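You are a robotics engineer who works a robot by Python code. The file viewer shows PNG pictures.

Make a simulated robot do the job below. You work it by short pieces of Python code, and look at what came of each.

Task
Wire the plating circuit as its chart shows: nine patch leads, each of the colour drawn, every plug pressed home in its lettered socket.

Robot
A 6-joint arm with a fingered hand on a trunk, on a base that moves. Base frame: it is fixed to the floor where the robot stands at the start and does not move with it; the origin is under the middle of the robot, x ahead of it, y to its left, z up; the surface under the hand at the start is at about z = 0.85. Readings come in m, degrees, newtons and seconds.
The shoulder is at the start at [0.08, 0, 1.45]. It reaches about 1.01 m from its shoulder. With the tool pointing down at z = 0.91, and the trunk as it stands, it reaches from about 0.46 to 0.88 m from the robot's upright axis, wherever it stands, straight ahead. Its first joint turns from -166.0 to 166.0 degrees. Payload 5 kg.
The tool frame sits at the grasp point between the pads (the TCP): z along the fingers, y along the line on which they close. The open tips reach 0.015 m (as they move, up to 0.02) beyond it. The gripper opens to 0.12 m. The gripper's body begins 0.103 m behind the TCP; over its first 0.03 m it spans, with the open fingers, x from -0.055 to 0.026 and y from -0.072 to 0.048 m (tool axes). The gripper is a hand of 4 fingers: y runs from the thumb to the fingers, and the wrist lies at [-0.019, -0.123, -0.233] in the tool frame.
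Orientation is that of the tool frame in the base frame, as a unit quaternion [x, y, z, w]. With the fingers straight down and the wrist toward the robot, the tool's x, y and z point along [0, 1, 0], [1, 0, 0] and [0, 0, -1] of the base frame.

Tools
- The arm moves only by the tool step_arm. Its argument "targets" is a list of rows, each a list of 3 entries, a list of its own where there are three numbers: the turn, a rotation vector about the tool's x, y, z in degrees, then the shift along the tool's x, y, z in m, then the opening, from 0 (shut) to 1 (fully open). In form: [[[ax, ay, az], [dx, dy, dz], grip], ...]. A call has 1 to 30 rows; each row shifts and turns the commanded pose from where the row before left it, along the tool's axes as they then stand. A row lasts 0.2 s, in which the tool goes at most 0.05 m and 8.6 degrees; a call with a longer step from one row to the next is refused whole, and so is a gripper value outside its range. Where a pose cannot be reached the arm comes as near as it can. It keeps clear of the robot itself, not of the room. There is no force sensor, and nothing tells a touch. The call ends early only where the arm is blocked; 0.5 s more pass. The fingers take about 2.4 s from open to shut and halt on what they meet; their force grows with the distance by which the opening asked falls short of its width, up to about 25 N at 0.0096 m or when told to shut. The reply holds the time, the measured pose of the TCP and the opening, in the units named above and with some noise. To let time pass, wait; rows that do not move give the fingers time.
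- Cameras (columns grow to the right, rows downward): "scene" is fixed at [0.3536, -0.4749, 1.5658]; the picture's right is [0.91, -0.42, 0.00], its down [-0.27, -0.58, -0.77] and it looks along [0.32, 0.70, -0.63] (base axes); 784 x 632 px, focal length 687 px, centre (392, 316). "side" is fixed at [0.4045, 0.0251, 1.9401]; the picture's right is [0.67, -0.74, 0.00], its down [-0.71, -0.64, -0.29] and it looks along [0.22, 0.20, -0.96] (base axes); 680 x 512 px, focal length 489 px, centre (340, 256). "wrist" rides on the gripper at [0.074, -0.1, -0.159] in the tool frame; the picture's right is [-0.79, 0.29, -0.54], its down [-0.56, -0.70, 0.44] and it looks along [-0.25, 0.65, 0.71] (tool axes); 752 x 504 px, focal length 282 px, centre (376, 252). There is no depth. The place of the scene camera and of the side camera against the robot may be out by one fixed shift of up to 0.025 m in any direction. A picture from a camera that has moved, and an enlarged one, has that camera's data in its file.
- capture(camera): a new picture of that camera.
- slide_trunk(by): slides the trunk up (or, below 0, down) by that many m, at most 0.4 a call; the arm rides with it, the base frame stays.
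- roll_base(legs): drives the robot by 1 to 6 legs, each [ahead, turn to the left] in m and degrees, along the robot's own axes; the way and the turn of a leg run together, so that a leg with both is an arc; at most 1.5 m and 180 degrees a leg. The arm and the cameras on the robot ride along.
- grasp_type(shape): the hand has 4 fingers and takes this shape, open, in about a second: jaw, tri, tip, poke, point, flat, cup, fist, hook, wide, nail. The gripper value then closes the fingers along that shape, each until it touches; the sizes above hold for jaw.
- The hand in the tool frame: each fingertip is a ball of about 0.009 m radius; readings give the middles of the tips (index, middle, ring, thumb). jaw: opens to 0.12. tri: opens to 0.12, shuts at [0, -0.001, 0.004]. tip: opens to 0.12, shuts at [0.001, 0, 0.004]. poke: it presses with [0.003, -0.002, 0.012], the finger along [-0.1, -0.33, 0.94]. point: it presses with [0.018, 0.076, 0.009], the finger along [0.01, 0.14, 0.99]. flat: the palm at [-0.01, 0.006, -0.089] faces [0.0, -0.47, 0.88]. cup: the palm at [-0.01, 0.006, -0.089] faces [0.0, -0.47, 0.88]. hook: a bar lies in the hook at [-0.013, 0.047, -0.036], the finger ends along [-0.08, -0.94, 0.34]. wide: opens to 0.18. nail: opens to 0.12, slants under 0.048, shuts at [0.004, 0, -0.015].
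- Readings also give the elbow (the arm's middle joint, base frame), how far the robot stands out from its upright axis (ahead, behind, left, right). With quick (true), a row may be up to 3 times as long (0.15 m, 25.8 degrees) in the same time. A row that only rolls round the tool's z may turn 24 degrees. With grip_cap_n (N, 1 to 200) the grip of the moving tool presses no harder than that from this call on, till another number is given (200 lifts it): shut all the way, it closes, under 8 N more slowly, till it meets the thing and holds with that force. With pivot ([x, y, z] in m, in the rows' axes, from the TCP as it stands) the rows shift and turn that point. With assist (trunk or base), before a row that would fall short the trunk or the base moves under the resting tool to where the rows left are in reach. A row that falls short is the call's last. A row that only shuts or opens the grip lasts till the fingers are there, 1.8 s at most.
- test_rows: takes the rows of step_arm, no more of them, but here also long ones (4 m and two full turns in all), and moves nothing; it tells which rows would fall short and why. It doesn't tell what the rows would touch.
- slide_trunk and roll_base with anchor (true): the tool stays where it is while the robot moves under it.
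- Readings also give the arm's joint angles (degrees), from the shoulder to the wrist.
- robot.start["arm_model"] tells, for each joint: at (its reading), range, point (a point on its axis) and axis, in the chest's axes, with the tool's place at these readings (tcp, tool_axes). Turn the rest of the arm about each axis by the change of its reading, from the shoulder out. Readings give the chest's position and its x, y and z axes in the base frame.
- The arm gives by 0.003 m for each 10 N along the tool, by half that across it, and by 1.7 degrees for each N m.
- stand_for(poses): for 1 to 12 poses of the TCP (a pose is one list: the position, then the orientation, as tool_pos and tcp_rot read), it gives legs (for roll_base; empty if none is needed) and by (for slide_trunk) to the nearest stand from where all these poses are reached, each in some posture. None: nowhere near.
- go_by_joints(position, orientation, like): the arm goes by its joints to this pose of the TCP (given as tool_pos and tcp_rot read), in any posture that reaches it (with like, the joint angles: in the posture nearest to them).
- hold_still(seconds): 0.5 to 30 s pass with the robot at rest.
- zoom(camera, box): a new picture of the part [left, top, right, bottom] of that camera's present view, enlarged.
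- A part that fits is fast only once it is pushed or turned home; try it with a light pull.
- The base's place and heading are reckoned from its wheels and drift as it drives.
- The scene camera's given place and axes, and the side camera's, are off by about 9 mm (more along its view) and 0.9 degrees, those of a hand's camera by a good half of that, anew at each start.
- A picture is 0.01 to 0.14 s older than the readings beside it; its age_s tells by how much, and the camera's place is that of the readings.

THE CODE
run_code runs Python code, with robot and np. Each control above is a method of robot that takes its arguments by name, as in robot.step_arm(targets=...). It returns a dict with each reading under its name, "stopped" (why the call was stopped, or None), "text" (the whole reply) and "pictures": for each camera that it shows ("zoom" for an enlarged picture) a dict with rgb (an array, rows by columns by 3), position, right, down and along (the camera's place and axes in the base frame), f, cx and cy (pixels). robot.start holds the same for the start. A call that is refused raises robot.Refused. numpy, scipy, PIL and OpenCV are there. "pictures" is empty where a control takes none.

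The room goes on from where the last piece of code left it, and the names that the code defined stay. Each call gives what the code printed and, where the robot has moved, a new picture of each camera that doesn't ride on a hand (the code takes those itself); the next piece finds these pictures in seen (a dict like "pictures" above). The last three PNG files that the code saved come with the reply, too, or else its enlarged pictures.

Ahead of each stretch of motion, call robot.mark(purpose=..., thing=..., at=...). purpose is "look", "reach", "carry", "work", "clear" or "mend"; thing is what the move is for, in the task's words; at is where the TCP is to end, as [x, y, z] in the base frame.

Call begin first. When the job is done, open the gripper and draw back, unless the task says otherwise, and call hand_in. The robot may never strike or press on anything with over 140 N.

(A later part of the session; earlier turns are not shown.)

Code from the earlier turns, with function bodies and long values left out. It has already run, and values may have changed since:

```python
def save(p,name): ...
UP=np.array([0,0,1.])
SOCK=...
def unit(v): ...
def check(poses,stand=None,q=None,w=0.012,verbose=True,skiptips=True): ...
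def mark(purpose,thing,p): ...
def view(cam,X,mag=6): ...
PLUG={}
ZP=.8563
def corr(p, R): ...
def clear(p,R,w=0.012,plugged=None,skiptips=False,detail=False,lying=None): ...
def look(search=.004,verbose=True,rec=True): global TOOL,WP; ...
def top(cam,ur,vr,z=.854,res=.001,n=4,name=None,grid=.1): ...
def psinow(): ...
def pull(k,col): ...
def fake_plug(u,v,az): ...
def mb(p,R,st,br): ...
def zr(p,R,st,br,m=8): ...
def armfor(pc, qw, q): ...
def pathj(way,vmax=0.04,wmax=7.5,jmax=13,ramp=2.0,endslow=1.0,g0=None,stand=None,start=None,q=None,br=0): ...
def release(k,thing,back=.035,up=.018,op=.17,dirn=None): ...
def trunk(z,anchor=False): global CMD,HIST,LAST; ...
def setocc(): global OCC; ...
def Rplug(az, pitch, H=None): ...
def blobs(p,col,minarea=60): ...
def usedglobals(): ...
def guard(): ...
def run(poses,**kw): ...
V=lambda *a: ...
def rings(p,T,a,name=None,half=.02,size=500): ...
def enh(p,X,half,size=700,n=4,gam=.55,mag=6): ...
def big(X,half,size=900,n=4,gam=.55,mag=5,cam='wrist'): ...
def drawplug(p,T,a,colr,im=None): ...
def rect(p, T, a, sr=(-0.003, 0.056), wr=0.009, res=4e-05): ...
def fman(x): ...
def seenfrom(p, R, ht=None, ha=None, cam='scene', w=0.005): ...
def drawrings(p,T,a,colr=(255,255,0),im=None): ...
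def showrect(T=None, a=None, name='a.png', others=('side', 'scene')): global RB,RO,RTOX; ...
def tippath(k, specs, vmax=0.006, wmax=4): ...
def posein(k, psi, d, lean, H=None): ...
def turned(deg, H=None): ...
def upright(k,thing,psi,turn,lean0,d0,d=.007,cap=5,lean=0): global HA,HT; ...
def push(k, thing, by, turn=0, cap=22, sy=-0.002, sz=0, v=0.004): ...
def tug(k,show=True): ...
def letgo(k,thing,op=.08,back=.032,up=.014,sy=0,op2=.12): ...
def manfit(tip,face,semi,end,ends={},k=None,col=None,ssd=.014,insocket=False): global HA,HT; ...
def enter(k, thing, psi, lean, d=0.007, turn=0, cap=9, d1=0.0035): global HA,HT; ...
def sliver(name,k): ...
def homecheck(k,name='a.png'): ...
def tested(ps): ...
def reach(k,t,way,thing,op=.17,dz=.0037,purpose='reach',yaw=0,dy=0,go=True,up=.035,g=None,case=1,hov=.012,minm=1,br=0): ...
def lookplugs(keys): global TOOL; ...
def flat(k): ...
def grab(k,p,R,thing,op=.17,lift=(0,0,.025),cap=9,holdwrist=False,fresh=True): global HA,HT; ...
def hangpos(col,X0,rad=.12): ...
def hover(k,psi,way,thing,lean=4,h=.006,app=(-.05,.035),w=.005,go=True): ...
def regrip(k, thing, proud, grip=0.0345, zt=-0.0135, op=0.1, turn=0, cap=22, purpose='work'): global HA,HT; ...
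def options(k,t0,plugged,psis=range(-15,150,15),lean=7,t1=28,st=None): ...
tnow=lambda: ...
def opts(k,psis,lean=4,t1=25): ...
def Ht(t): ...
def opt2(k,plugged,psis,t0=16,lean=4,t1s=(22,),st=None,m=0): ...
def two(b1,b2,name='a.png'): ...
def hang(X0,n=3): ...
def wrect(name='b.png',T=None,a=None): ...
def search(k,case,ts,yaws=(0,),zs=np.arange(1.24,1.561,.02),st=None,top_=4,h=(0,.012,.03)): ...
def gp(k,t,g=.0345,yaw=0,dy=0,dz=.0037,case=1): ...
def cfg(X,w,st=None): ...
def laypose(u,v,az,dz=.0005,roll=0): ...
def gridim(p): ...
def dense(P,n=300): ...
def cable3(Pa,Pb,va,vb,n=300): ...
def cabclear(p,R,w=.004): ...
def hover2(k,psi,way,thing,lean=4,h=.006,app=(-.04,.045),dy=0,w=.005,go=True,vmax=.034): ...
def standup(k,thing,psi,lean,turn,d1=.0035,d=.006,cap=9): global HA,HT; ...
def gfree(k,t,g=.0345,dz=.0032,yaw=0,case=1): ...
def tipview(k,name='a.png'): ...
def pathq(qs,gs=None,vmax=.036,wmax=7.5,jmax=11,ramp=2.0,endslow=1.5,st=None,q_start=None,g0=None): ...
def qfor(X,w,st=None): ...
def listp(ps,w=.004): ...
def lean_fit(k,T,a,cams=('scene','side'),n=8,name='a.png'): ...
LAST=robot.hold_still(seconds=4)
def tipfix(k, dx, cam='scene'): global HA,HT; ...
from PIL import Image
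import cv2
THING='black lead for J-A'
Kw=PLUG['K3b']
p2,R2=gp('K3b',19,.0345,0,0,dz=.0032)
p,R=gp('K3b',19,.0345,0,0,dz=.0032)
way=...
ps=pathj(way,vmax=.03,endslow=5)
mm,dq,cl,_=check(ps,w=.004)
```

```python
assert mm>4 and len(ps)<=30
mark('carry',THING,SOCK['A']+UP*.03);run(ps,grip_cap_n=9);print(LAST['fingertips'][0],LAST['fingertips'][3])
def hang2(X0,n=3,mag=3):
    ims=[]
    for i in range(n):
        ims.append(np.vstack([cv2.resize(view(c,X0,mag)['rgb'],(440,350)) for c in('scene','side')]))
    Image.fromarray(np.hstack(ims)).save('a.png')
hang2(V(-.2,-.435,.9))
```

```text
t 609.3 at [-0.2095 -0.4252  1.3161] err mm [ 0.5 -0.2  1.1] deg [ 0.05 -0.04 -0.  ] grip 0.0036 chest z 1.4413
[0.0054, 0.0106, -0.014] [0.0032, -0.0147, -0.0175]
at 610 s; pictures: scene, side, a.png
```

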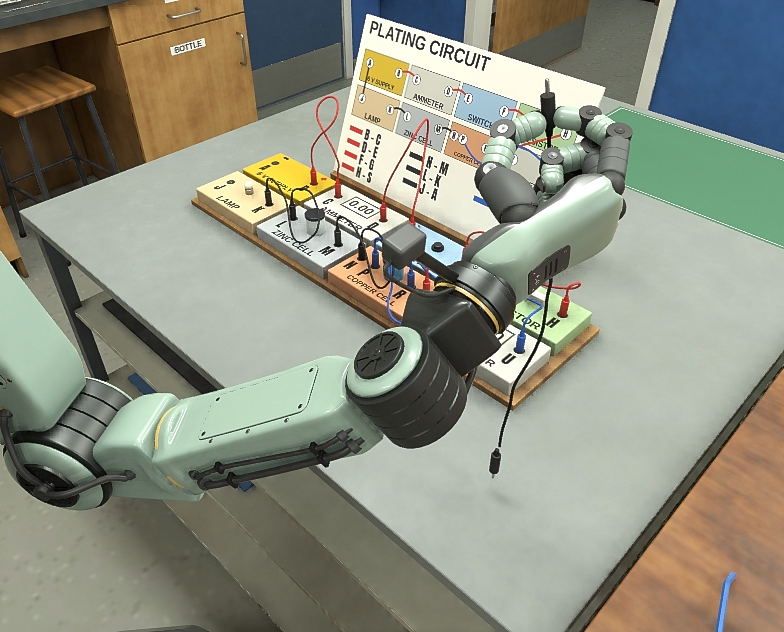

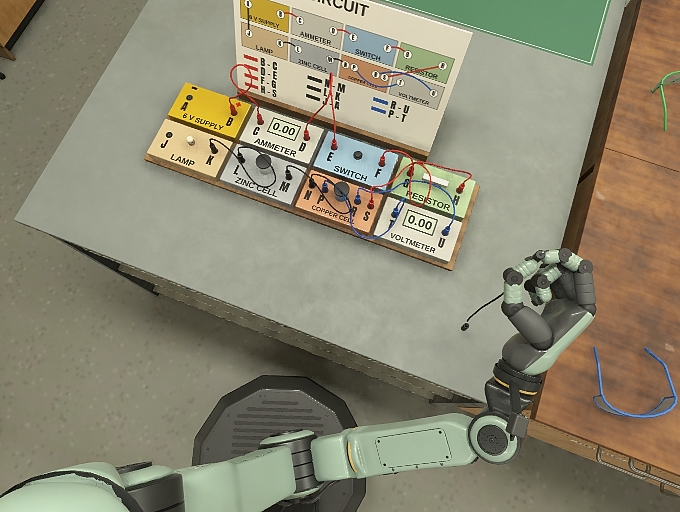

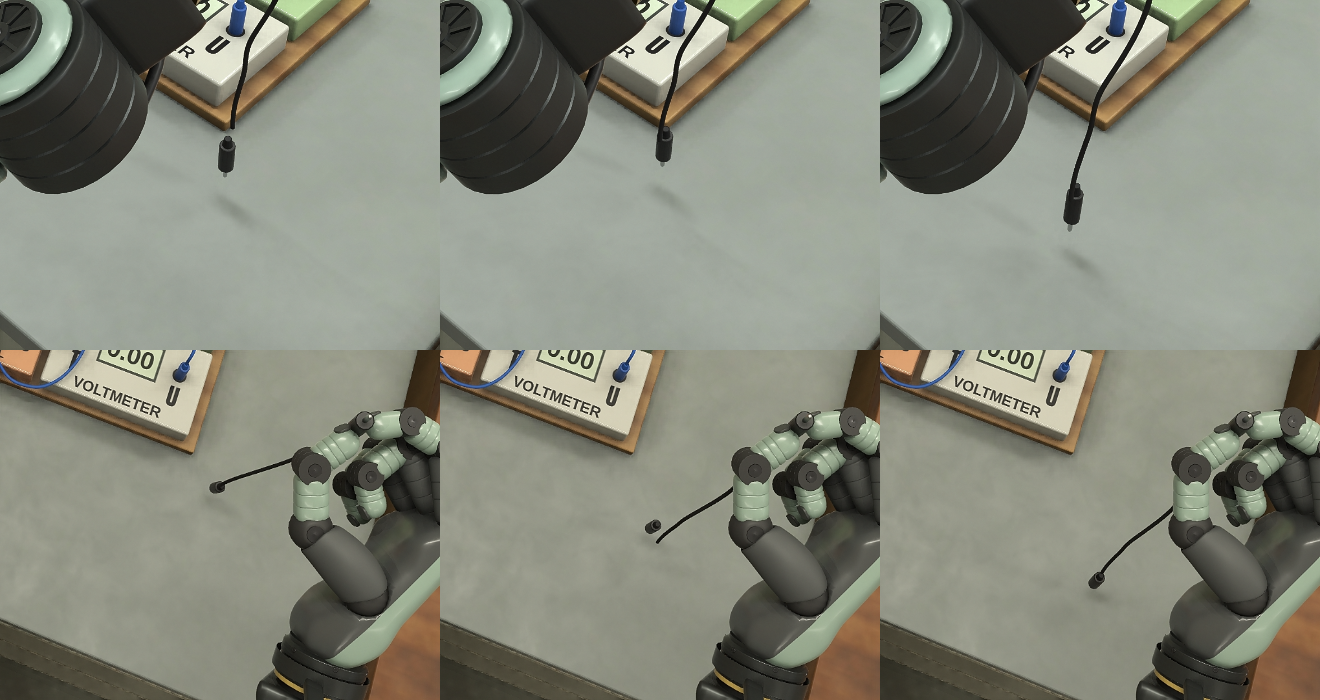

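```python
LAST=robot.hold_still(seconds=4)
ps=pathj([(V(-.228,-.1,1.315),V(97,-55,30),0),(V(-.216,.33,1.312),V(97,-55,30),0)],ramp=6.3,vmax=.034);mm,dq,cl,_=check(ps,w=.004);assert mm>4 and len(ps)<=30
run(ps,grip_cap_n=9);print(LAST['fingertips'][0],LAST['fingertips'][3])
hang2(V(-.21,.318,.9))
```

```text
rows 29 margin 18 maxdq 5 elbow z 1.03 clear (0.2157, 'zinc', 'wrist', 28) q_end [ -5.  22.   0.  95.  97. -55.  30.]
t 623.5 at [-0.2161  0.3312  1.3135] err mm [-0.1  1.2  1.5] deg [-0.04 -0.26 -0.03] grip 0.0041 chest z 1.4413
[0.0054, 0.0106, -0.014] [0.0026, -0.0148, -0.0169]
at 625 s; pictures: scene, side, a.png
```

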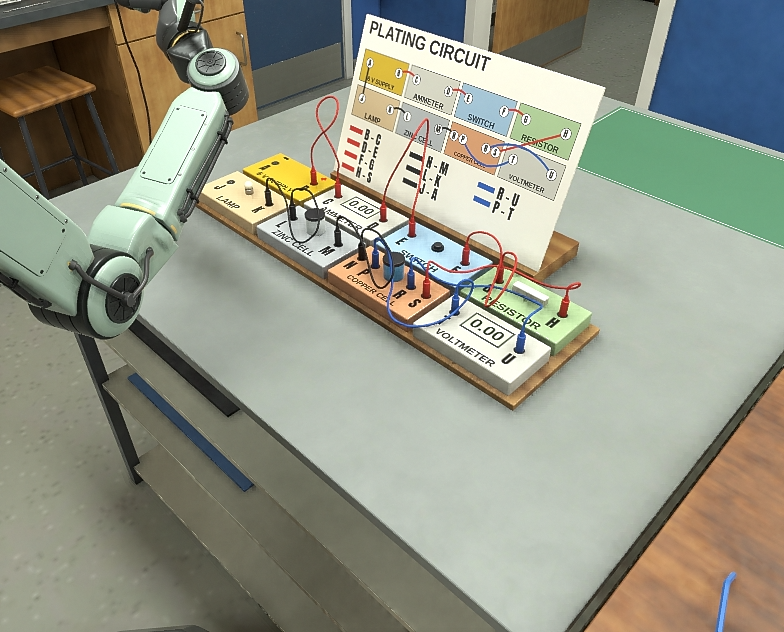

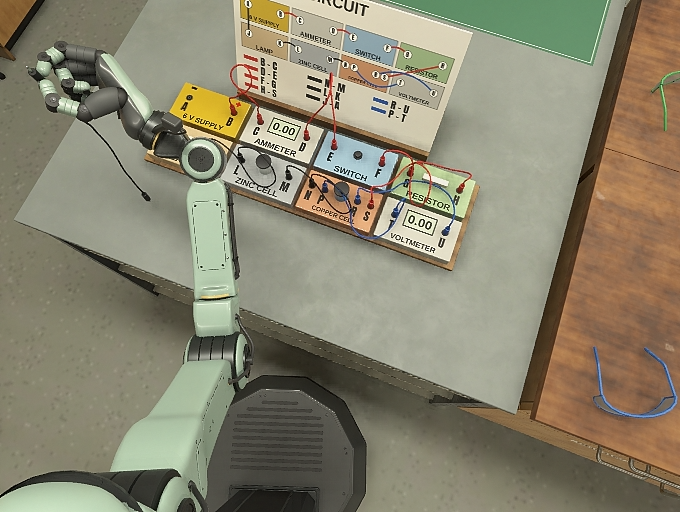

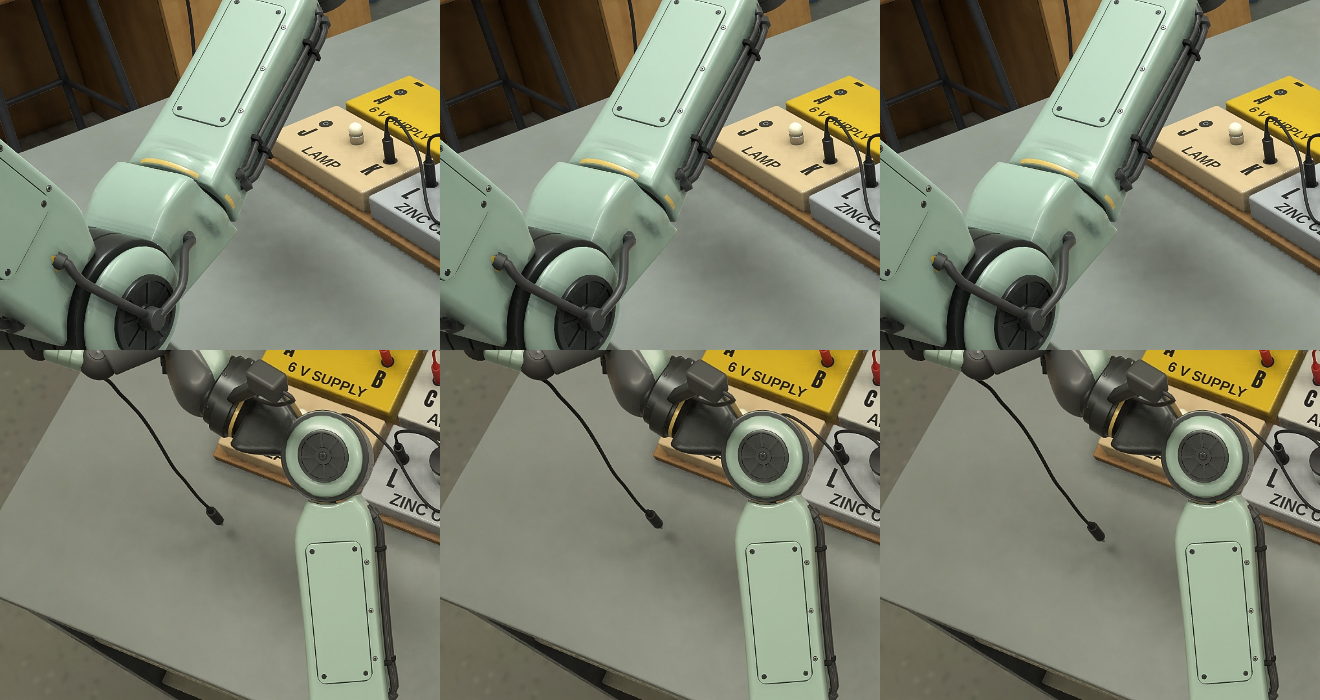

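```python
LAST=robot.hold_still(seconds=3)
way=[(V(-.219,.33,1.283),V(96,-55,27),0),(V(-.211,.309,1.235),V(88,-60,-5),0),(V(-.19,.28,1.17),V(70,-62,-48),0)]
ps=pathj(way,vmax=.018);mm,dq,cl,_=check(ps,w=.004);listp(ps[::3]+ps[-1:]);assert mm>4
c_=clear(ps[-1][0]-UP*.12,ps[-1][1],.005);print(c_);assert c_[0]>.04
run(ps,grip_cap_n=9)
trunk(1.32);look();showrect();print(LAST['fingertips'],LAST['grip_width'])
OCC=None;a_=top('scene',(-.36,-.03),(.15,.55),res=.0006,grid=.05);b_=top('side',(-.36,-.03),(.15,.55),res=.0006,grid=.05)
Image.fromarray(np.hstack([a_,b_])).save('b.png')
```

```text
rows 17 margin 38 maxdq 6 elbow z 1.06 clear (0.1985, 'zinc', 'wrist', 3) q_end [  1.  14.   0. 109.  70. -62. -48.]
0 [-0.217  0.33   1.307] [ -5  21   0  95  97 -55  30] az -128 el 83 (0.2128, 'zinc', 'wrist')
1 [-0.217  0.325  1.265] [ -4  19   0  95  94 -56  19] az 178 el 76 (0.1985, 'zinc', 'wrist')
2 [-0.213  0.313  1.244] [ -1  19   0  97  90 -59   1] az 165 el 55 (0.2044, 'pM', 'wrist')
3 [-0.207  0.302  1.219] [  1  18   0 100  84 -61 -16] az 159 el 33 (0.2148, 'pM', 'wrist')
4 [-0.199  0.291  1.195] [  1  16   0 104  78 -62 -32] az 154 el 12 (0.23, 'pM', 'wrist')
5 [-0.191  0.281  1.172] [  1  15   0 108  71 -62 -47] az 150 el -8 (0.2448, 'pM', 'wrist')
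6 [-0.19  0.28  1.17] [  1  14   0 109  70 -62 -48] az 149 el -10 (0.2462, 'pM', 'wrist')
(0.1544, 'table', 'wrist')
t 632.5 at [-0.1902  0.2799  1.1717] err mm [-0.2 -0.1  1.7] deg [-0.13 -0.12  0.19] grip 0.0041 chest z 1.4413
trunk 1.3197 None at [-0.1918  0.2806  1.0514] err mm [-1.8  0.5  2. ] deg [-0.12 -0.07  0.09]
sockets AJ chart 1 / 1 res 0.05 cam shift [-1.03  1.81  0.87] [-0.05  0.01 -0.06] sd [0.21 1.06 0.98]
expected semi px -1 end px {'side': array([333., 623.]), 'scene': array([846., 663.])}
[[0.0054, 0.0106, -0.014], [-0.0103, -0.0041, -0.0654], [-0.0326, -0.0056, -0.0749], [0.0026, -0.0148, -0.0169]] 0.0041
at 635 s; pictures: scene, side, a.png, b.png
```

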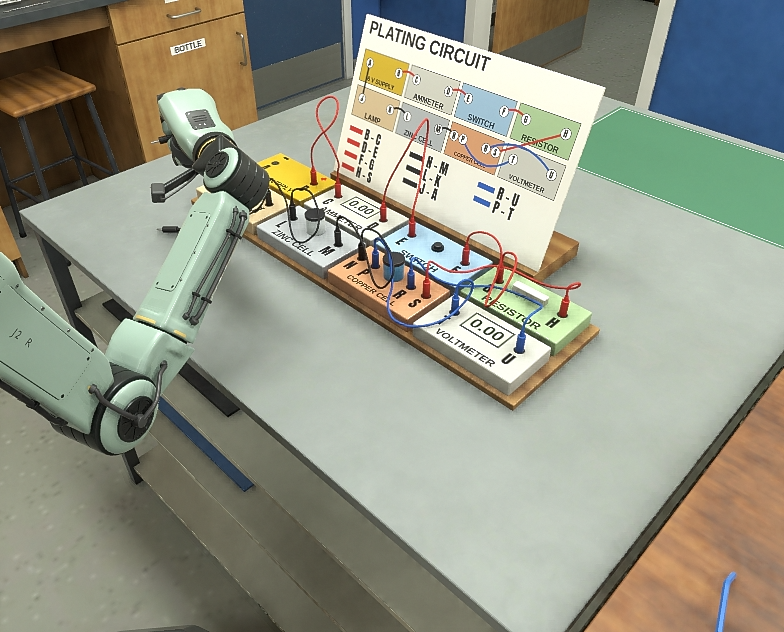

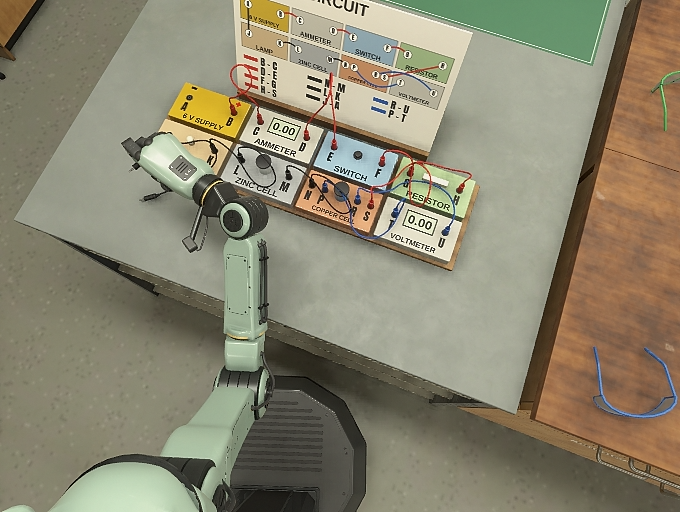

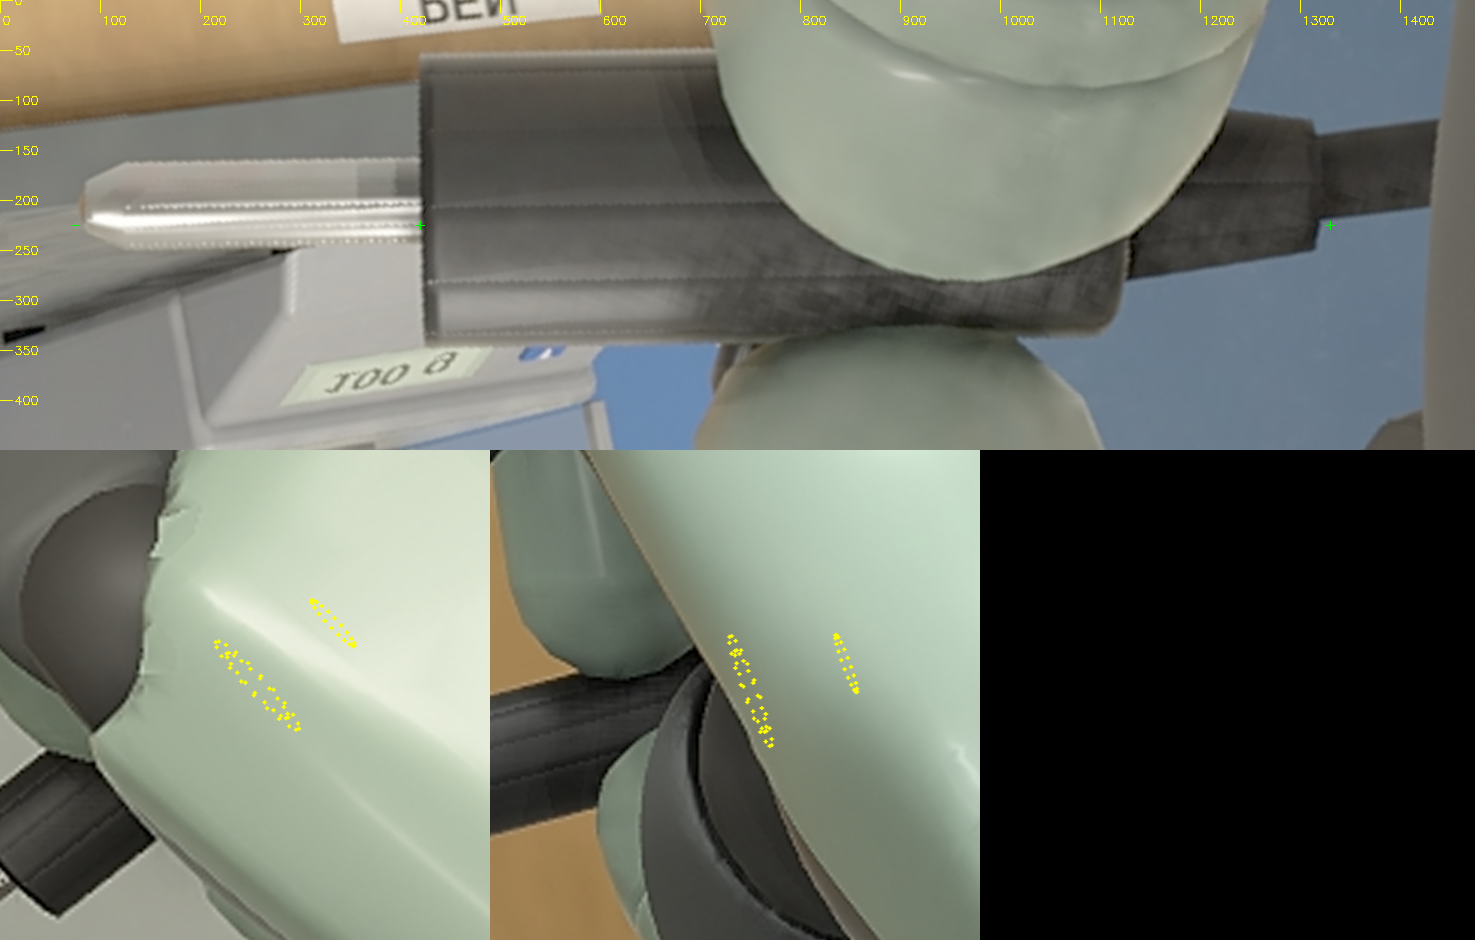

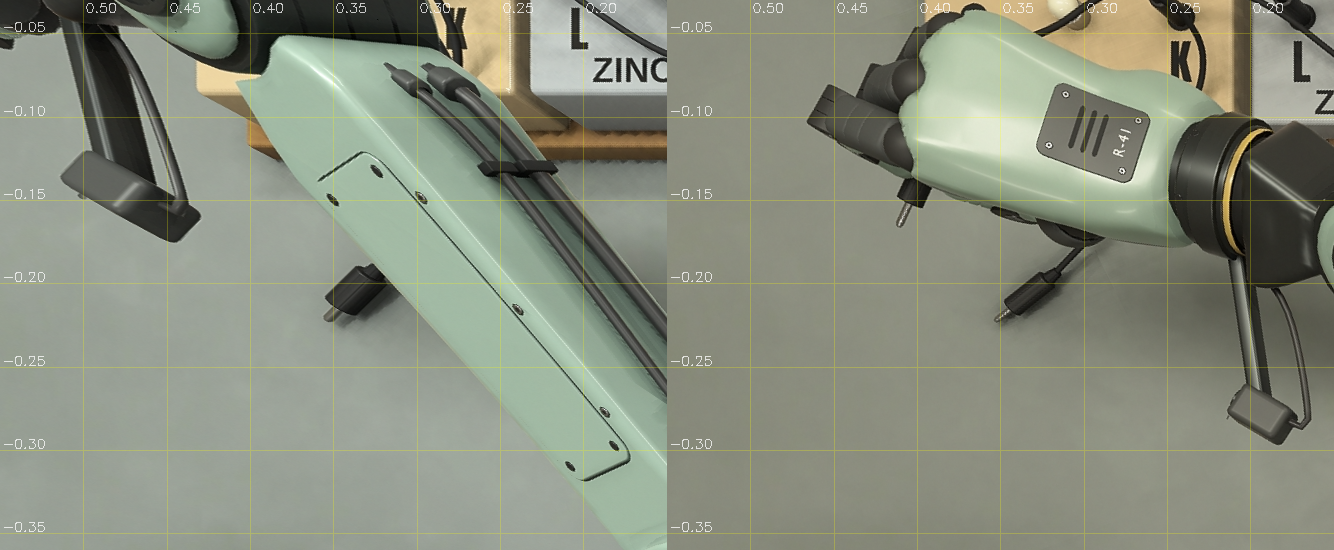

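```python
manfit((80,208),(423,201),3,(1318,184),{})
PLUG['K3a']=(V(-.222,.354,ZP),unit(V(-.62,.79,0)))
opts('A',(56,60,64),lean=8,t1=28)
way=[(V(-.085,.30,1.035),None,0)]
ps=hover2('A',60,way,THING,lean=8,app=(-.02,.055),go=False)
print(np.round([a_+b_@V(.076,-.112,-.168) for a_,b_,_ in ps],3)[::2]);listp(ps[::3])
save(WP,'b.png')
```

```text
res max 1.0 [] in hand [ 0.0344 -0.0042  0.0006] [ 0.9463 -0.0418  0.3206] t=18.7 tips [14.1 13.7] sd [0.5 0.8 0.1] 
56 [(0.0227, 'mod', 'thumb'), (0.0432, 'board', 'cam')] [(0.0346, 'board', 'thumb'), (0.0439, 'table', 'cam')] 22 21
60 [(0.0227, 'mod', 'thumb'), (0.0432, 'board', 'cam')] [(0.0346, 'board', 'thumb'), (0.0439, 'table', 'cam')] 28 27
64 [(0.0227, 'mod', 'thumb'), (0.0428, 'board', 'cam')] [(0.0346, 'board', 'thumb'), (0.0427, 'lamp', 'thumb')] 33 31
rows 18 margin 30 maxdq 11 elbow z 0.94 clear (0.0316, 'mod', 'thumb', 17) q_end [-23.  47.   0.  45. -53. -38. -13.]
0 [-0.219  0.29   1.048] (0.1597, 'pM', 'wrist') {}
1 [-0.2    0.294  1.045] (0.1521, 'pK', 'thumb') {}
2 [-0.175  0.3    1.039] (0.1366, 'pK', 'thumb') {}
3 [-0.148  0.308  1.033] (0.1219, 'pK', 'thumb') {}
4 [-0.121  0.315  1.025] (0.1092, 'pK', 'thumb') {}
5 [-0.094  0.323  1.017] (0.0995, 'pK', 'thumb') {}
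6 [-0.065  0.334  1.008] (0.0949, 'pK', 'thumb') {}
7 [-0.037  0.344  0.998] (0.0895, 'lamp', 'thumb') {}
8 [-0.011  0.353  0.987] (0.0874, 'lamp', 'thumb') {}
9 [0.011 0.36  0.975] (0.0893, 'lamp', 'thumb') {}
10 [0.028 0.362 0.963] (0.0912, 'lamp', 'thumb') {}
11 [0.038 0.361 0.951] (0.0823, 'mod', 'thumb') {}
12 [0.044 0.356 0.94 ] (0.073, 'mod', 'thumb') {}
13 [0.048 0.351 0.928] (0.0633, 'mod', 'thumb') {}
14 [0.052 0.347 0.916] (0.051, 'mod', 'thumb') {}
15 [0.054 0.345 0.905] (0.0405, 'mod', 'index') {}
16 [0.055 0.345 0.899] (0.0341, 'mod', 'thumb') {}
17 [0.055 0.345 0.896] (0.0316, 'mod', 'thumb') {}
[[-0.317  0.111  1.068]
 [-0.301  0.144  1.074]
 [-0.277  0.191  1.07 ]
 [-0.242  0.245  1.057]
 [-0.202  0.299  1.036]
 [-0.17   0.334  1.007]
 [-0.156  0.342  0.977]
 [-0.15   0.338  0.95 ]
 [-0.147  0.336  0.933]]
0 [-0.185  0.281  1.05 ] [  1  15   0 109  67 -62 -47] az 149 el -11 (0.1597, 'pM', 'wrist')
1 [-0.118  0.293  1.042] [ -5  19   0 109  40 -57 -40] az 137 el -24 (0.1219, 'pK', 'thumb')
2 [-0.041  0.315  1.025] [-13  27   0  98   9 -51 -32] az 124 el -40 (0.0949, 'pK', 'thumb')
3 [0.03  0.344 0.999] [-20  38   0  76 -21 -46 -25] az 119 el -59 (0.0893, 'lamp', 'thumb')
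4 [0.059 0.347 0.97 ] [-22  45   0  57 -42 -42 -20] az 127 el -76 (0.073, 'mod', 'thumb')
5 [0.068 0.341 0.937] [-23  47   0  47 -52 -39 -15] az 154 el -82 (0.0405, 'mod', 'index')
at 635 s; pictures: b.png
```

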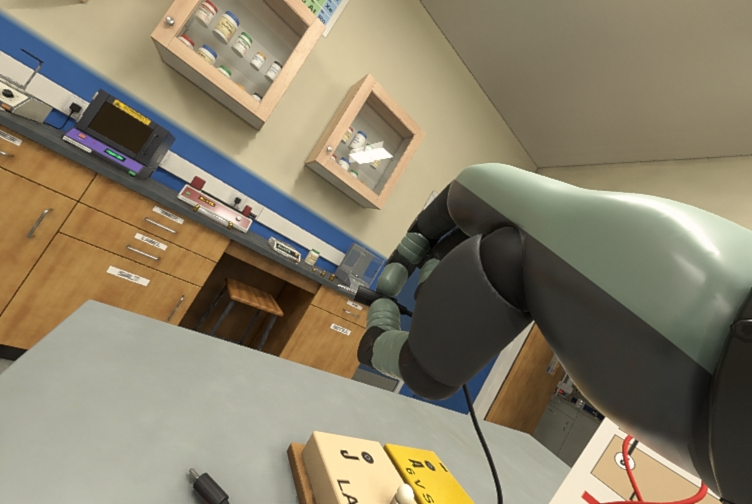

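```python
hover2('A',60,way,THING,lean=8,app=(-.02,.055));save(WP,'b.png')
```

```text
rows 18 margin 30 maxdq 11 elbow z 0.94 clear (0.0316, 'mod', 'thumb', 17) q_end [-23.  47.   0.  45. -53. -38. -13.]
t 638.6 at [0.0703 0.3387 0.9281] err mm [ 0.9 -1.2  0.5] deg [ 0.26 -0.12 -0.18] grip 0.0036 chest z 1.3196
sockets AJ chart 16 / 16 res 0.30 cam shift [0.54 1.25 0.4 ] [-0.08  0.01 -0.01] sd [0.19 0.05 0.15]
expected semi px 3 end px {'side': array([225., 616.]), 'scene': array([740., 588.])}
at 639 s; pictures: scene, side, a.png, b.png
```

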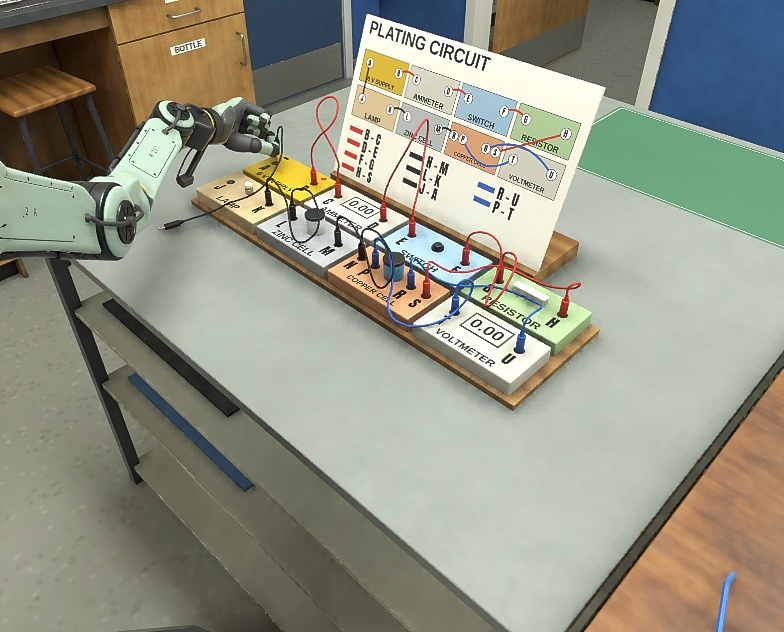

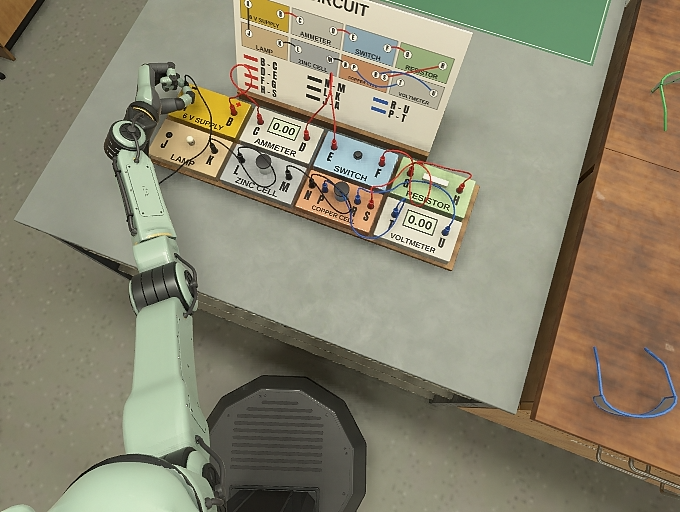

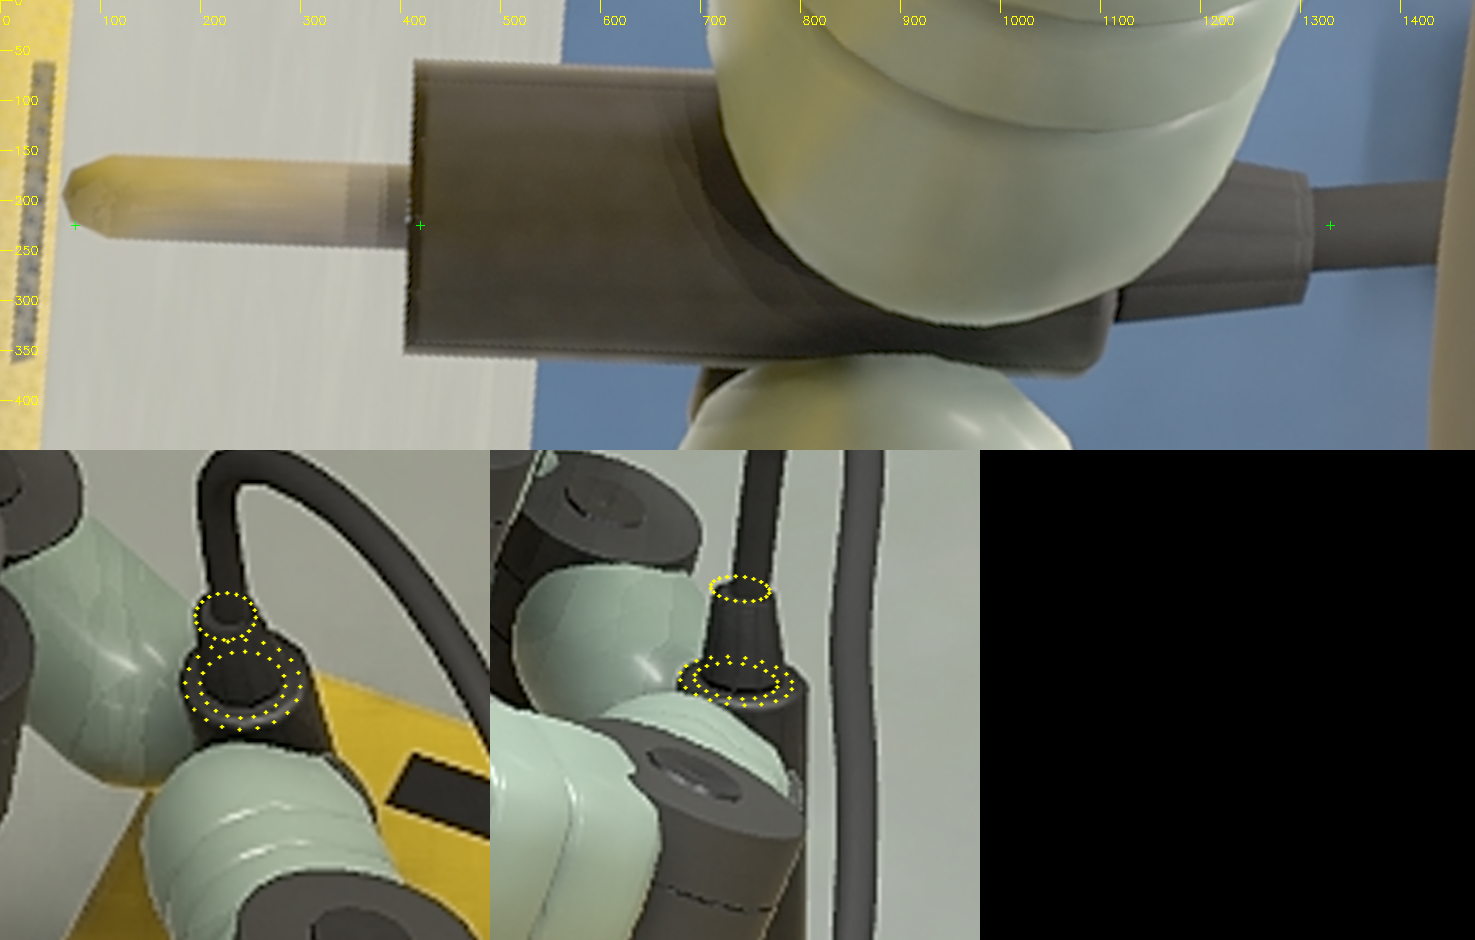

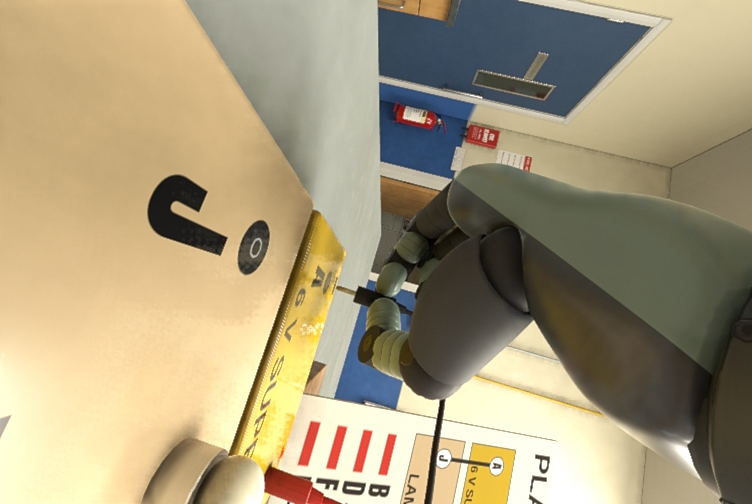

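```python
manfit((63,195),(410,207),3,(1309,238),{'side':(226,618),'scene':(744,589)},k='A',col='K')
OCC=None;tipview('A')
```

```text
res max 1.5 [17, 31] in hand [ 0.0343 -0.0047  0.0021] [ 0.9375 -0.0692  0.3411] t=20.0 tips [13.6 13.5] sd [0.4 0.1 0.1] ('rel', array([ 2.79, -1.28,  6.11]), 'lean', array([-6.6,  2.4]))
at 639 s; pictures: a.png
```

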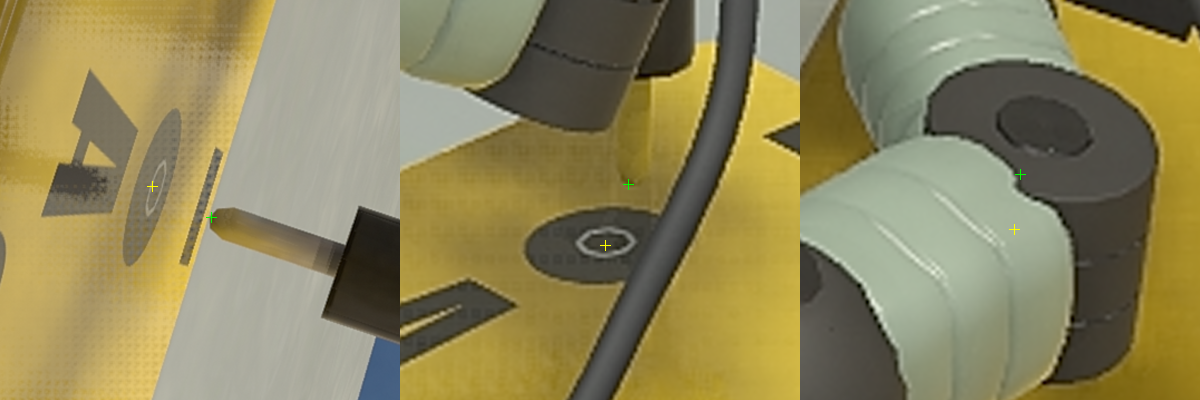

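```python
tipfix('A',2.5)
enter('A',THING,60,8,d=.006,turn=26.5-tnow(),d1=.0035)
```

```text
shift mm 0.32 rel [ 3.1  -1.27  6.06] t 20.2
rows 7 margin 30 maxdq 3 elbow z 1.06 clear (0.0196, 'mod', 'thumb', 6) q_end [-23.  46.   0.  45. -56. -36.  -9.]
t 640.4 at [0.0638 0.341  0.9166] err mm [ 0.8 -1.   0.6] deg [-0.03  0.5   0.12] grip 0.0035 chest z 1.3196
give mm 0.2 [0.0042, 0.0098, -0.0143] [0.0035, -0.0136, -0.017]
sockets J chart 11 / 11 res 0.15 cam shift [ 0.03 -0.44  1.23] [-0.08  0.02  0.03] sd [0.77 0.23 0.34]
rel if unslipped [-0.66 -1.36 -5.69] [-0.5 -0.2]
expected semi px -20 end px {'side': array([211., 625.]), 'scene': array([723., 590.])}
at 641 s; pictures: scene, side, a.png
```

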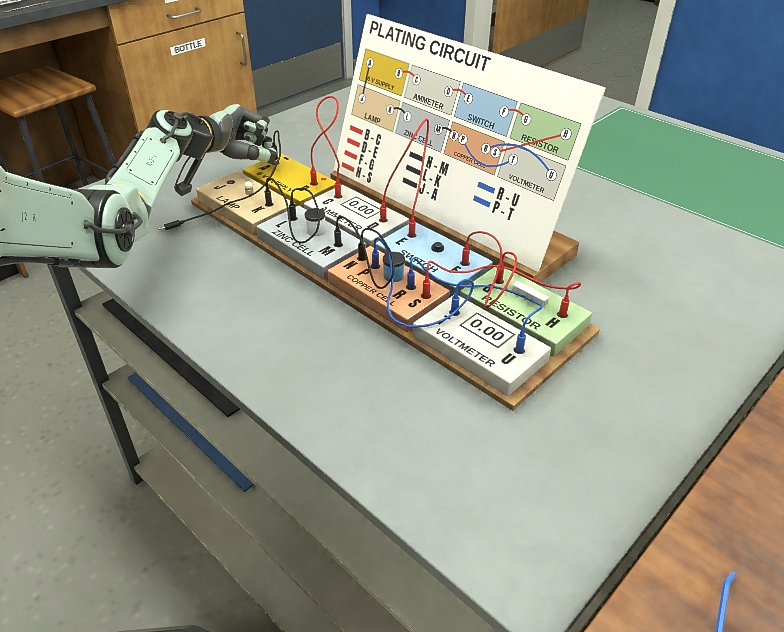

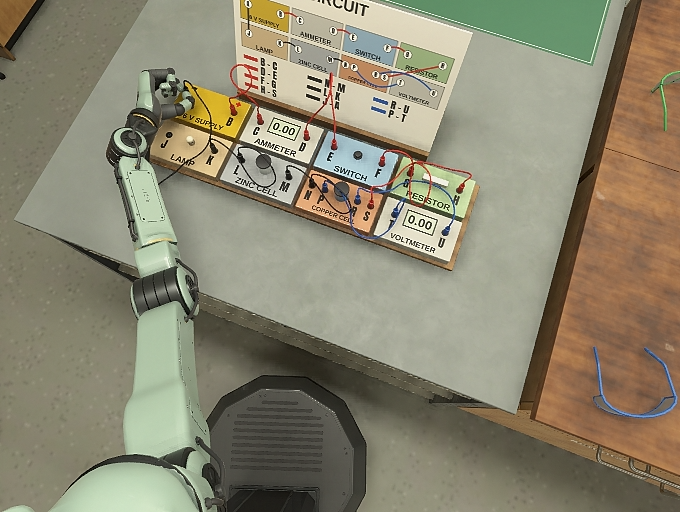

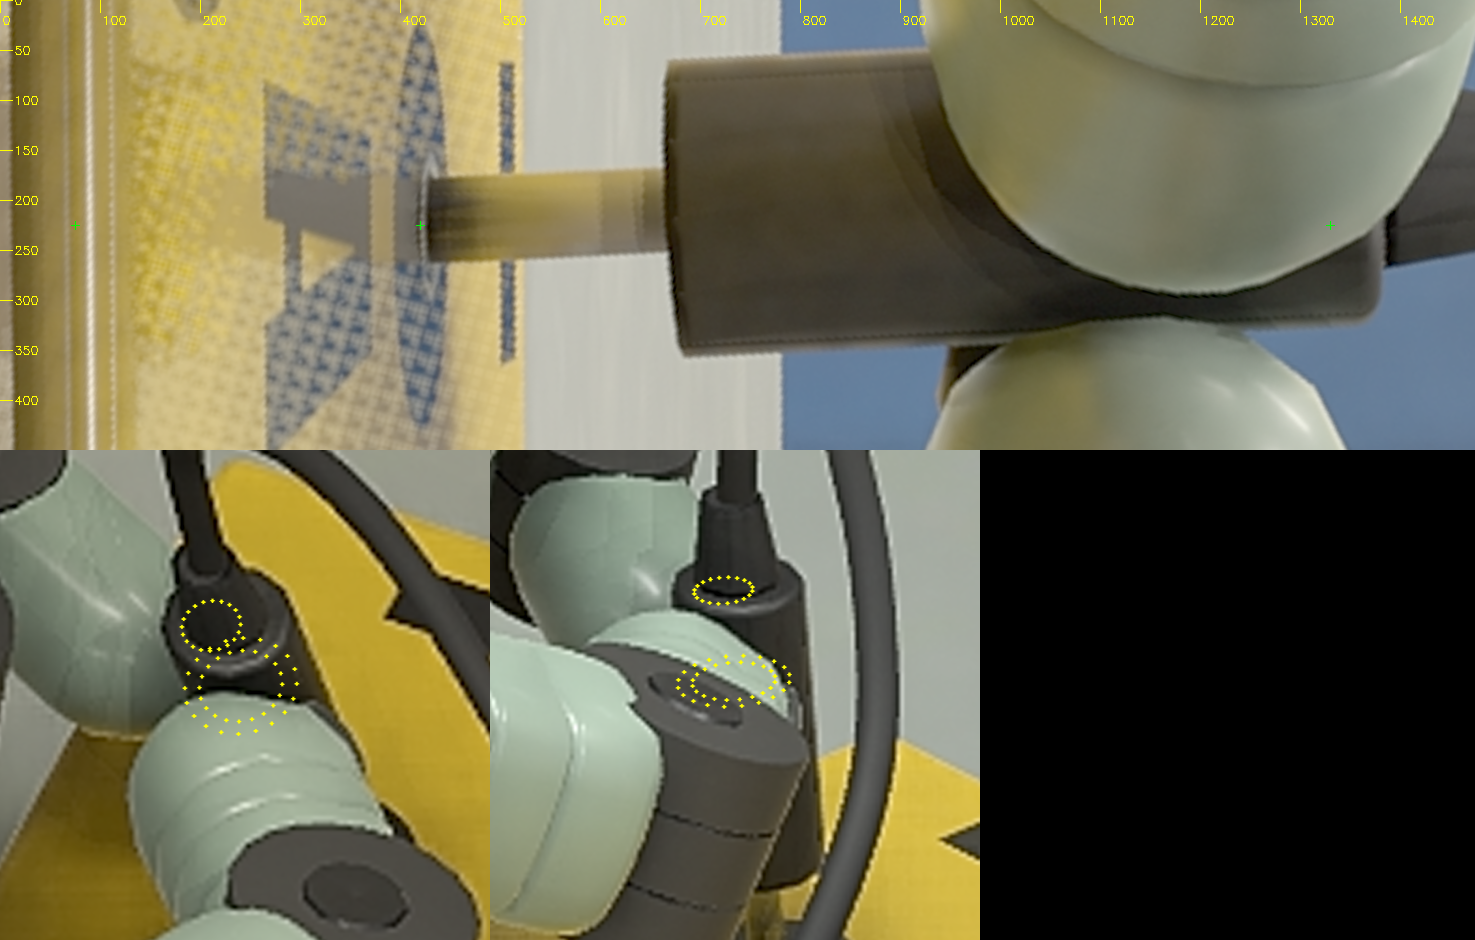

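```python
push('A',THING,.0162,turn=2,sy=-.0022,sz=-.0012)
look();showrect(SOCK['A']-UP*.0138,-UP)
```

```text
rows 7 margin 29 maxdq 1 elbow z 1.06 clear (0.0037, 'mod', 'thumb', 6) q_end [-23.  46.   0.  44. -55. -35.  -8.]
cam [(0.0386, 'table', 'cam')]
t 642.2 at [0.0615 0.3415 0.9066] err mm [0.8 0.6 7.1] deg [ 0.26 -0.54  0.15] grip 0.0015 chest z 1.3205
give mm 6.5 [0.0049, 0.0102, -0.012] [0.0013, -0.0128, -0.0171]
sockets J chart 9 / 9 res 0.18 cam shift [-0.7   0.51 -0.43] [ 0.03 -0.01 -0.03] sd [1.23 0.35 0.42]
expected semi px -14 end px {'side': array([211., 625.]), 'scene': array([723., 590.])}
at 642 s; pictures: scene, side, a.png
```

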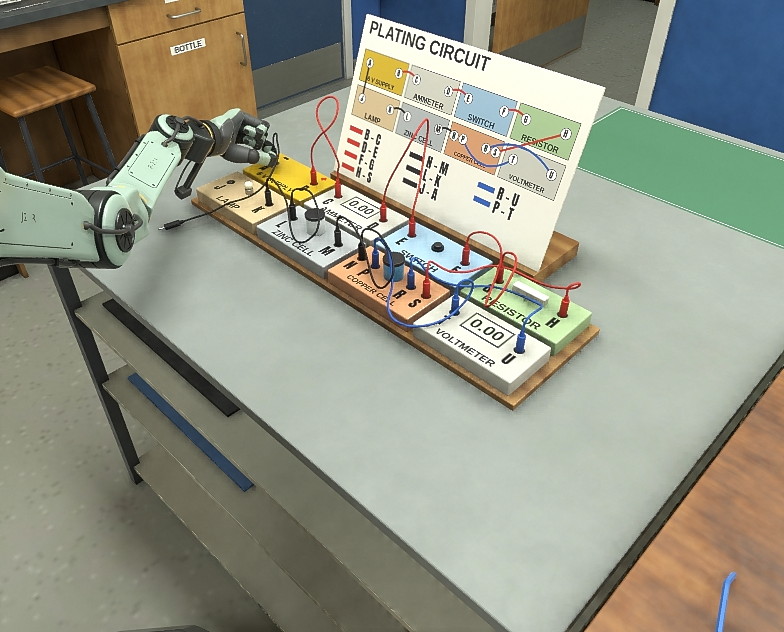

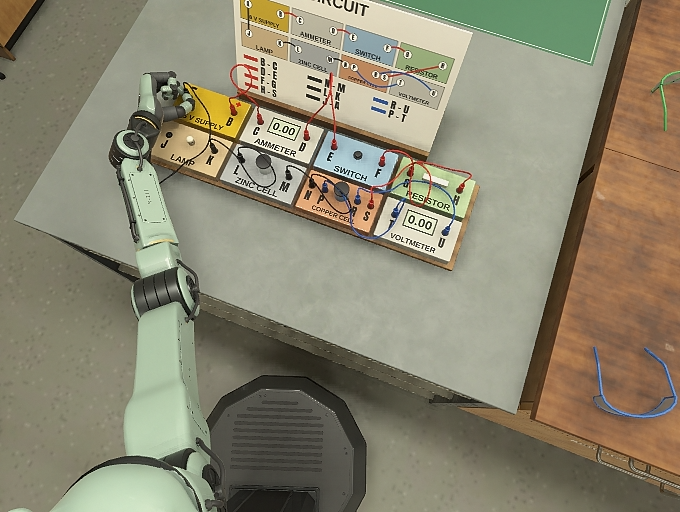

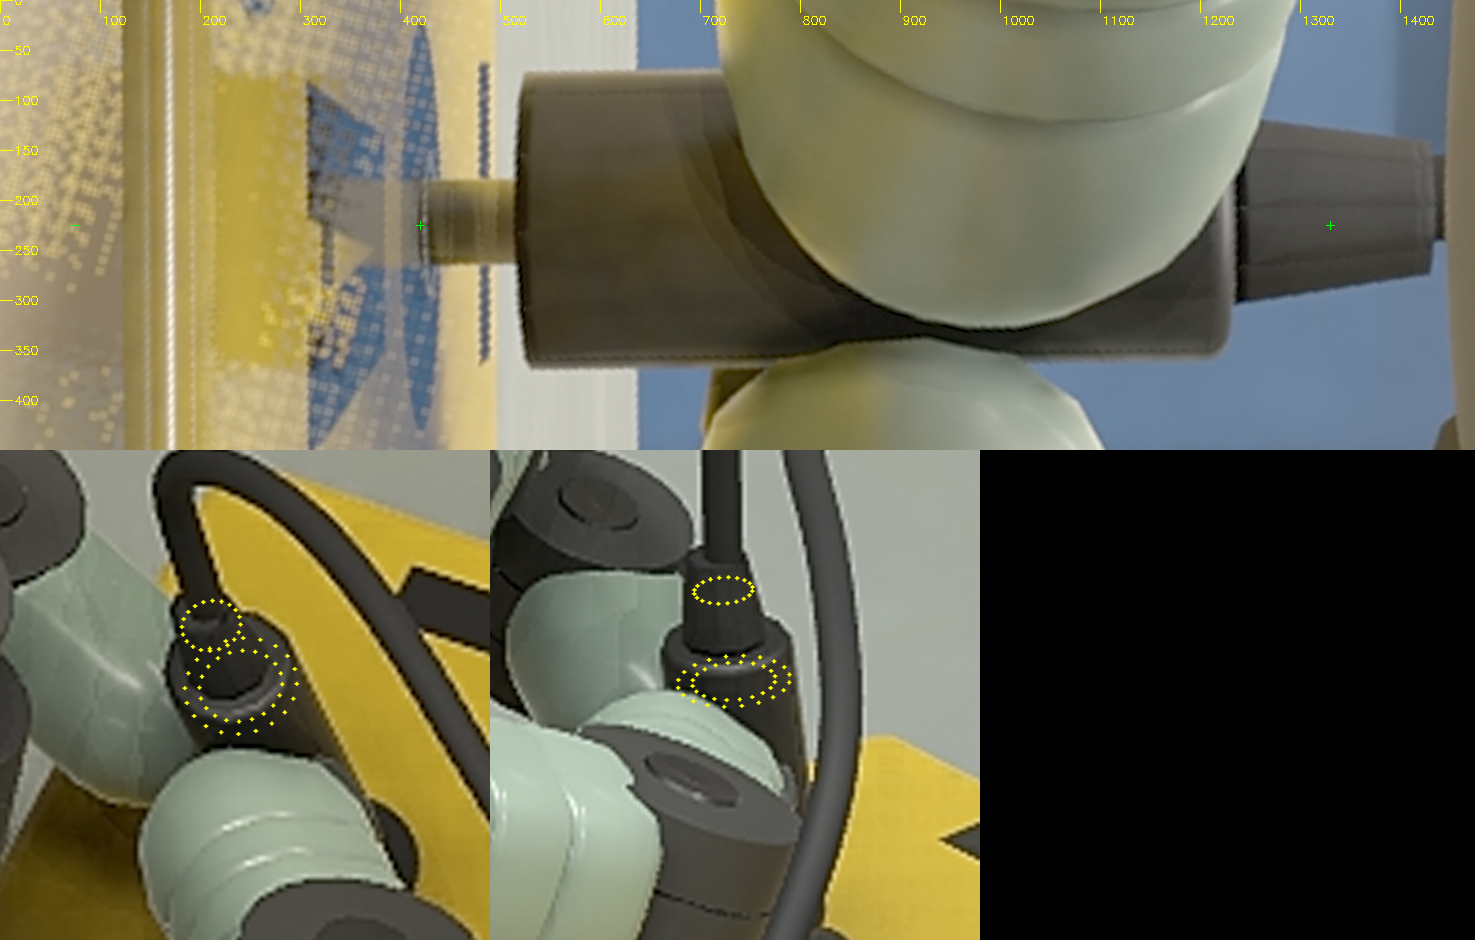

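```python
push('A',THING,.0038,turn=.5,sy=-.0022,sz=0,cap=24)
look();showrect(SOCK['A']-UP*.0138,-UP)
```

```text
rows 4 margin 28 maxdq 1 elbow z 1.06 clear (-0.0, 'mod', 'thumb', 3) q_end [-22.  45.   0.  44. -55. -35.  -8.]
cam [(0.0364, 'table', 'cam')]
t 643.2 at [0.0612 0.3419 0.9042] err mm [1.6 2.9 8.6] deg [ 0.42 -0.71  0.15] grip 0.0009 chest z 1.3203
give mm 1.5 [0.0049, 0.0102, -0.012] [0.0023, -0.013, -0.0162]
sockets - chart 8 / 8 res 0.24 cam shift [2.16 0.43 1.12] [ 0.02 -0.1   0.02] sd [1.47 1.31 0.82]
expected semi px -13 end px {'side': array([211., 625.]), 'scene': array([723., 590.])}
at 643 s; pictures: scene, side, a.png
```

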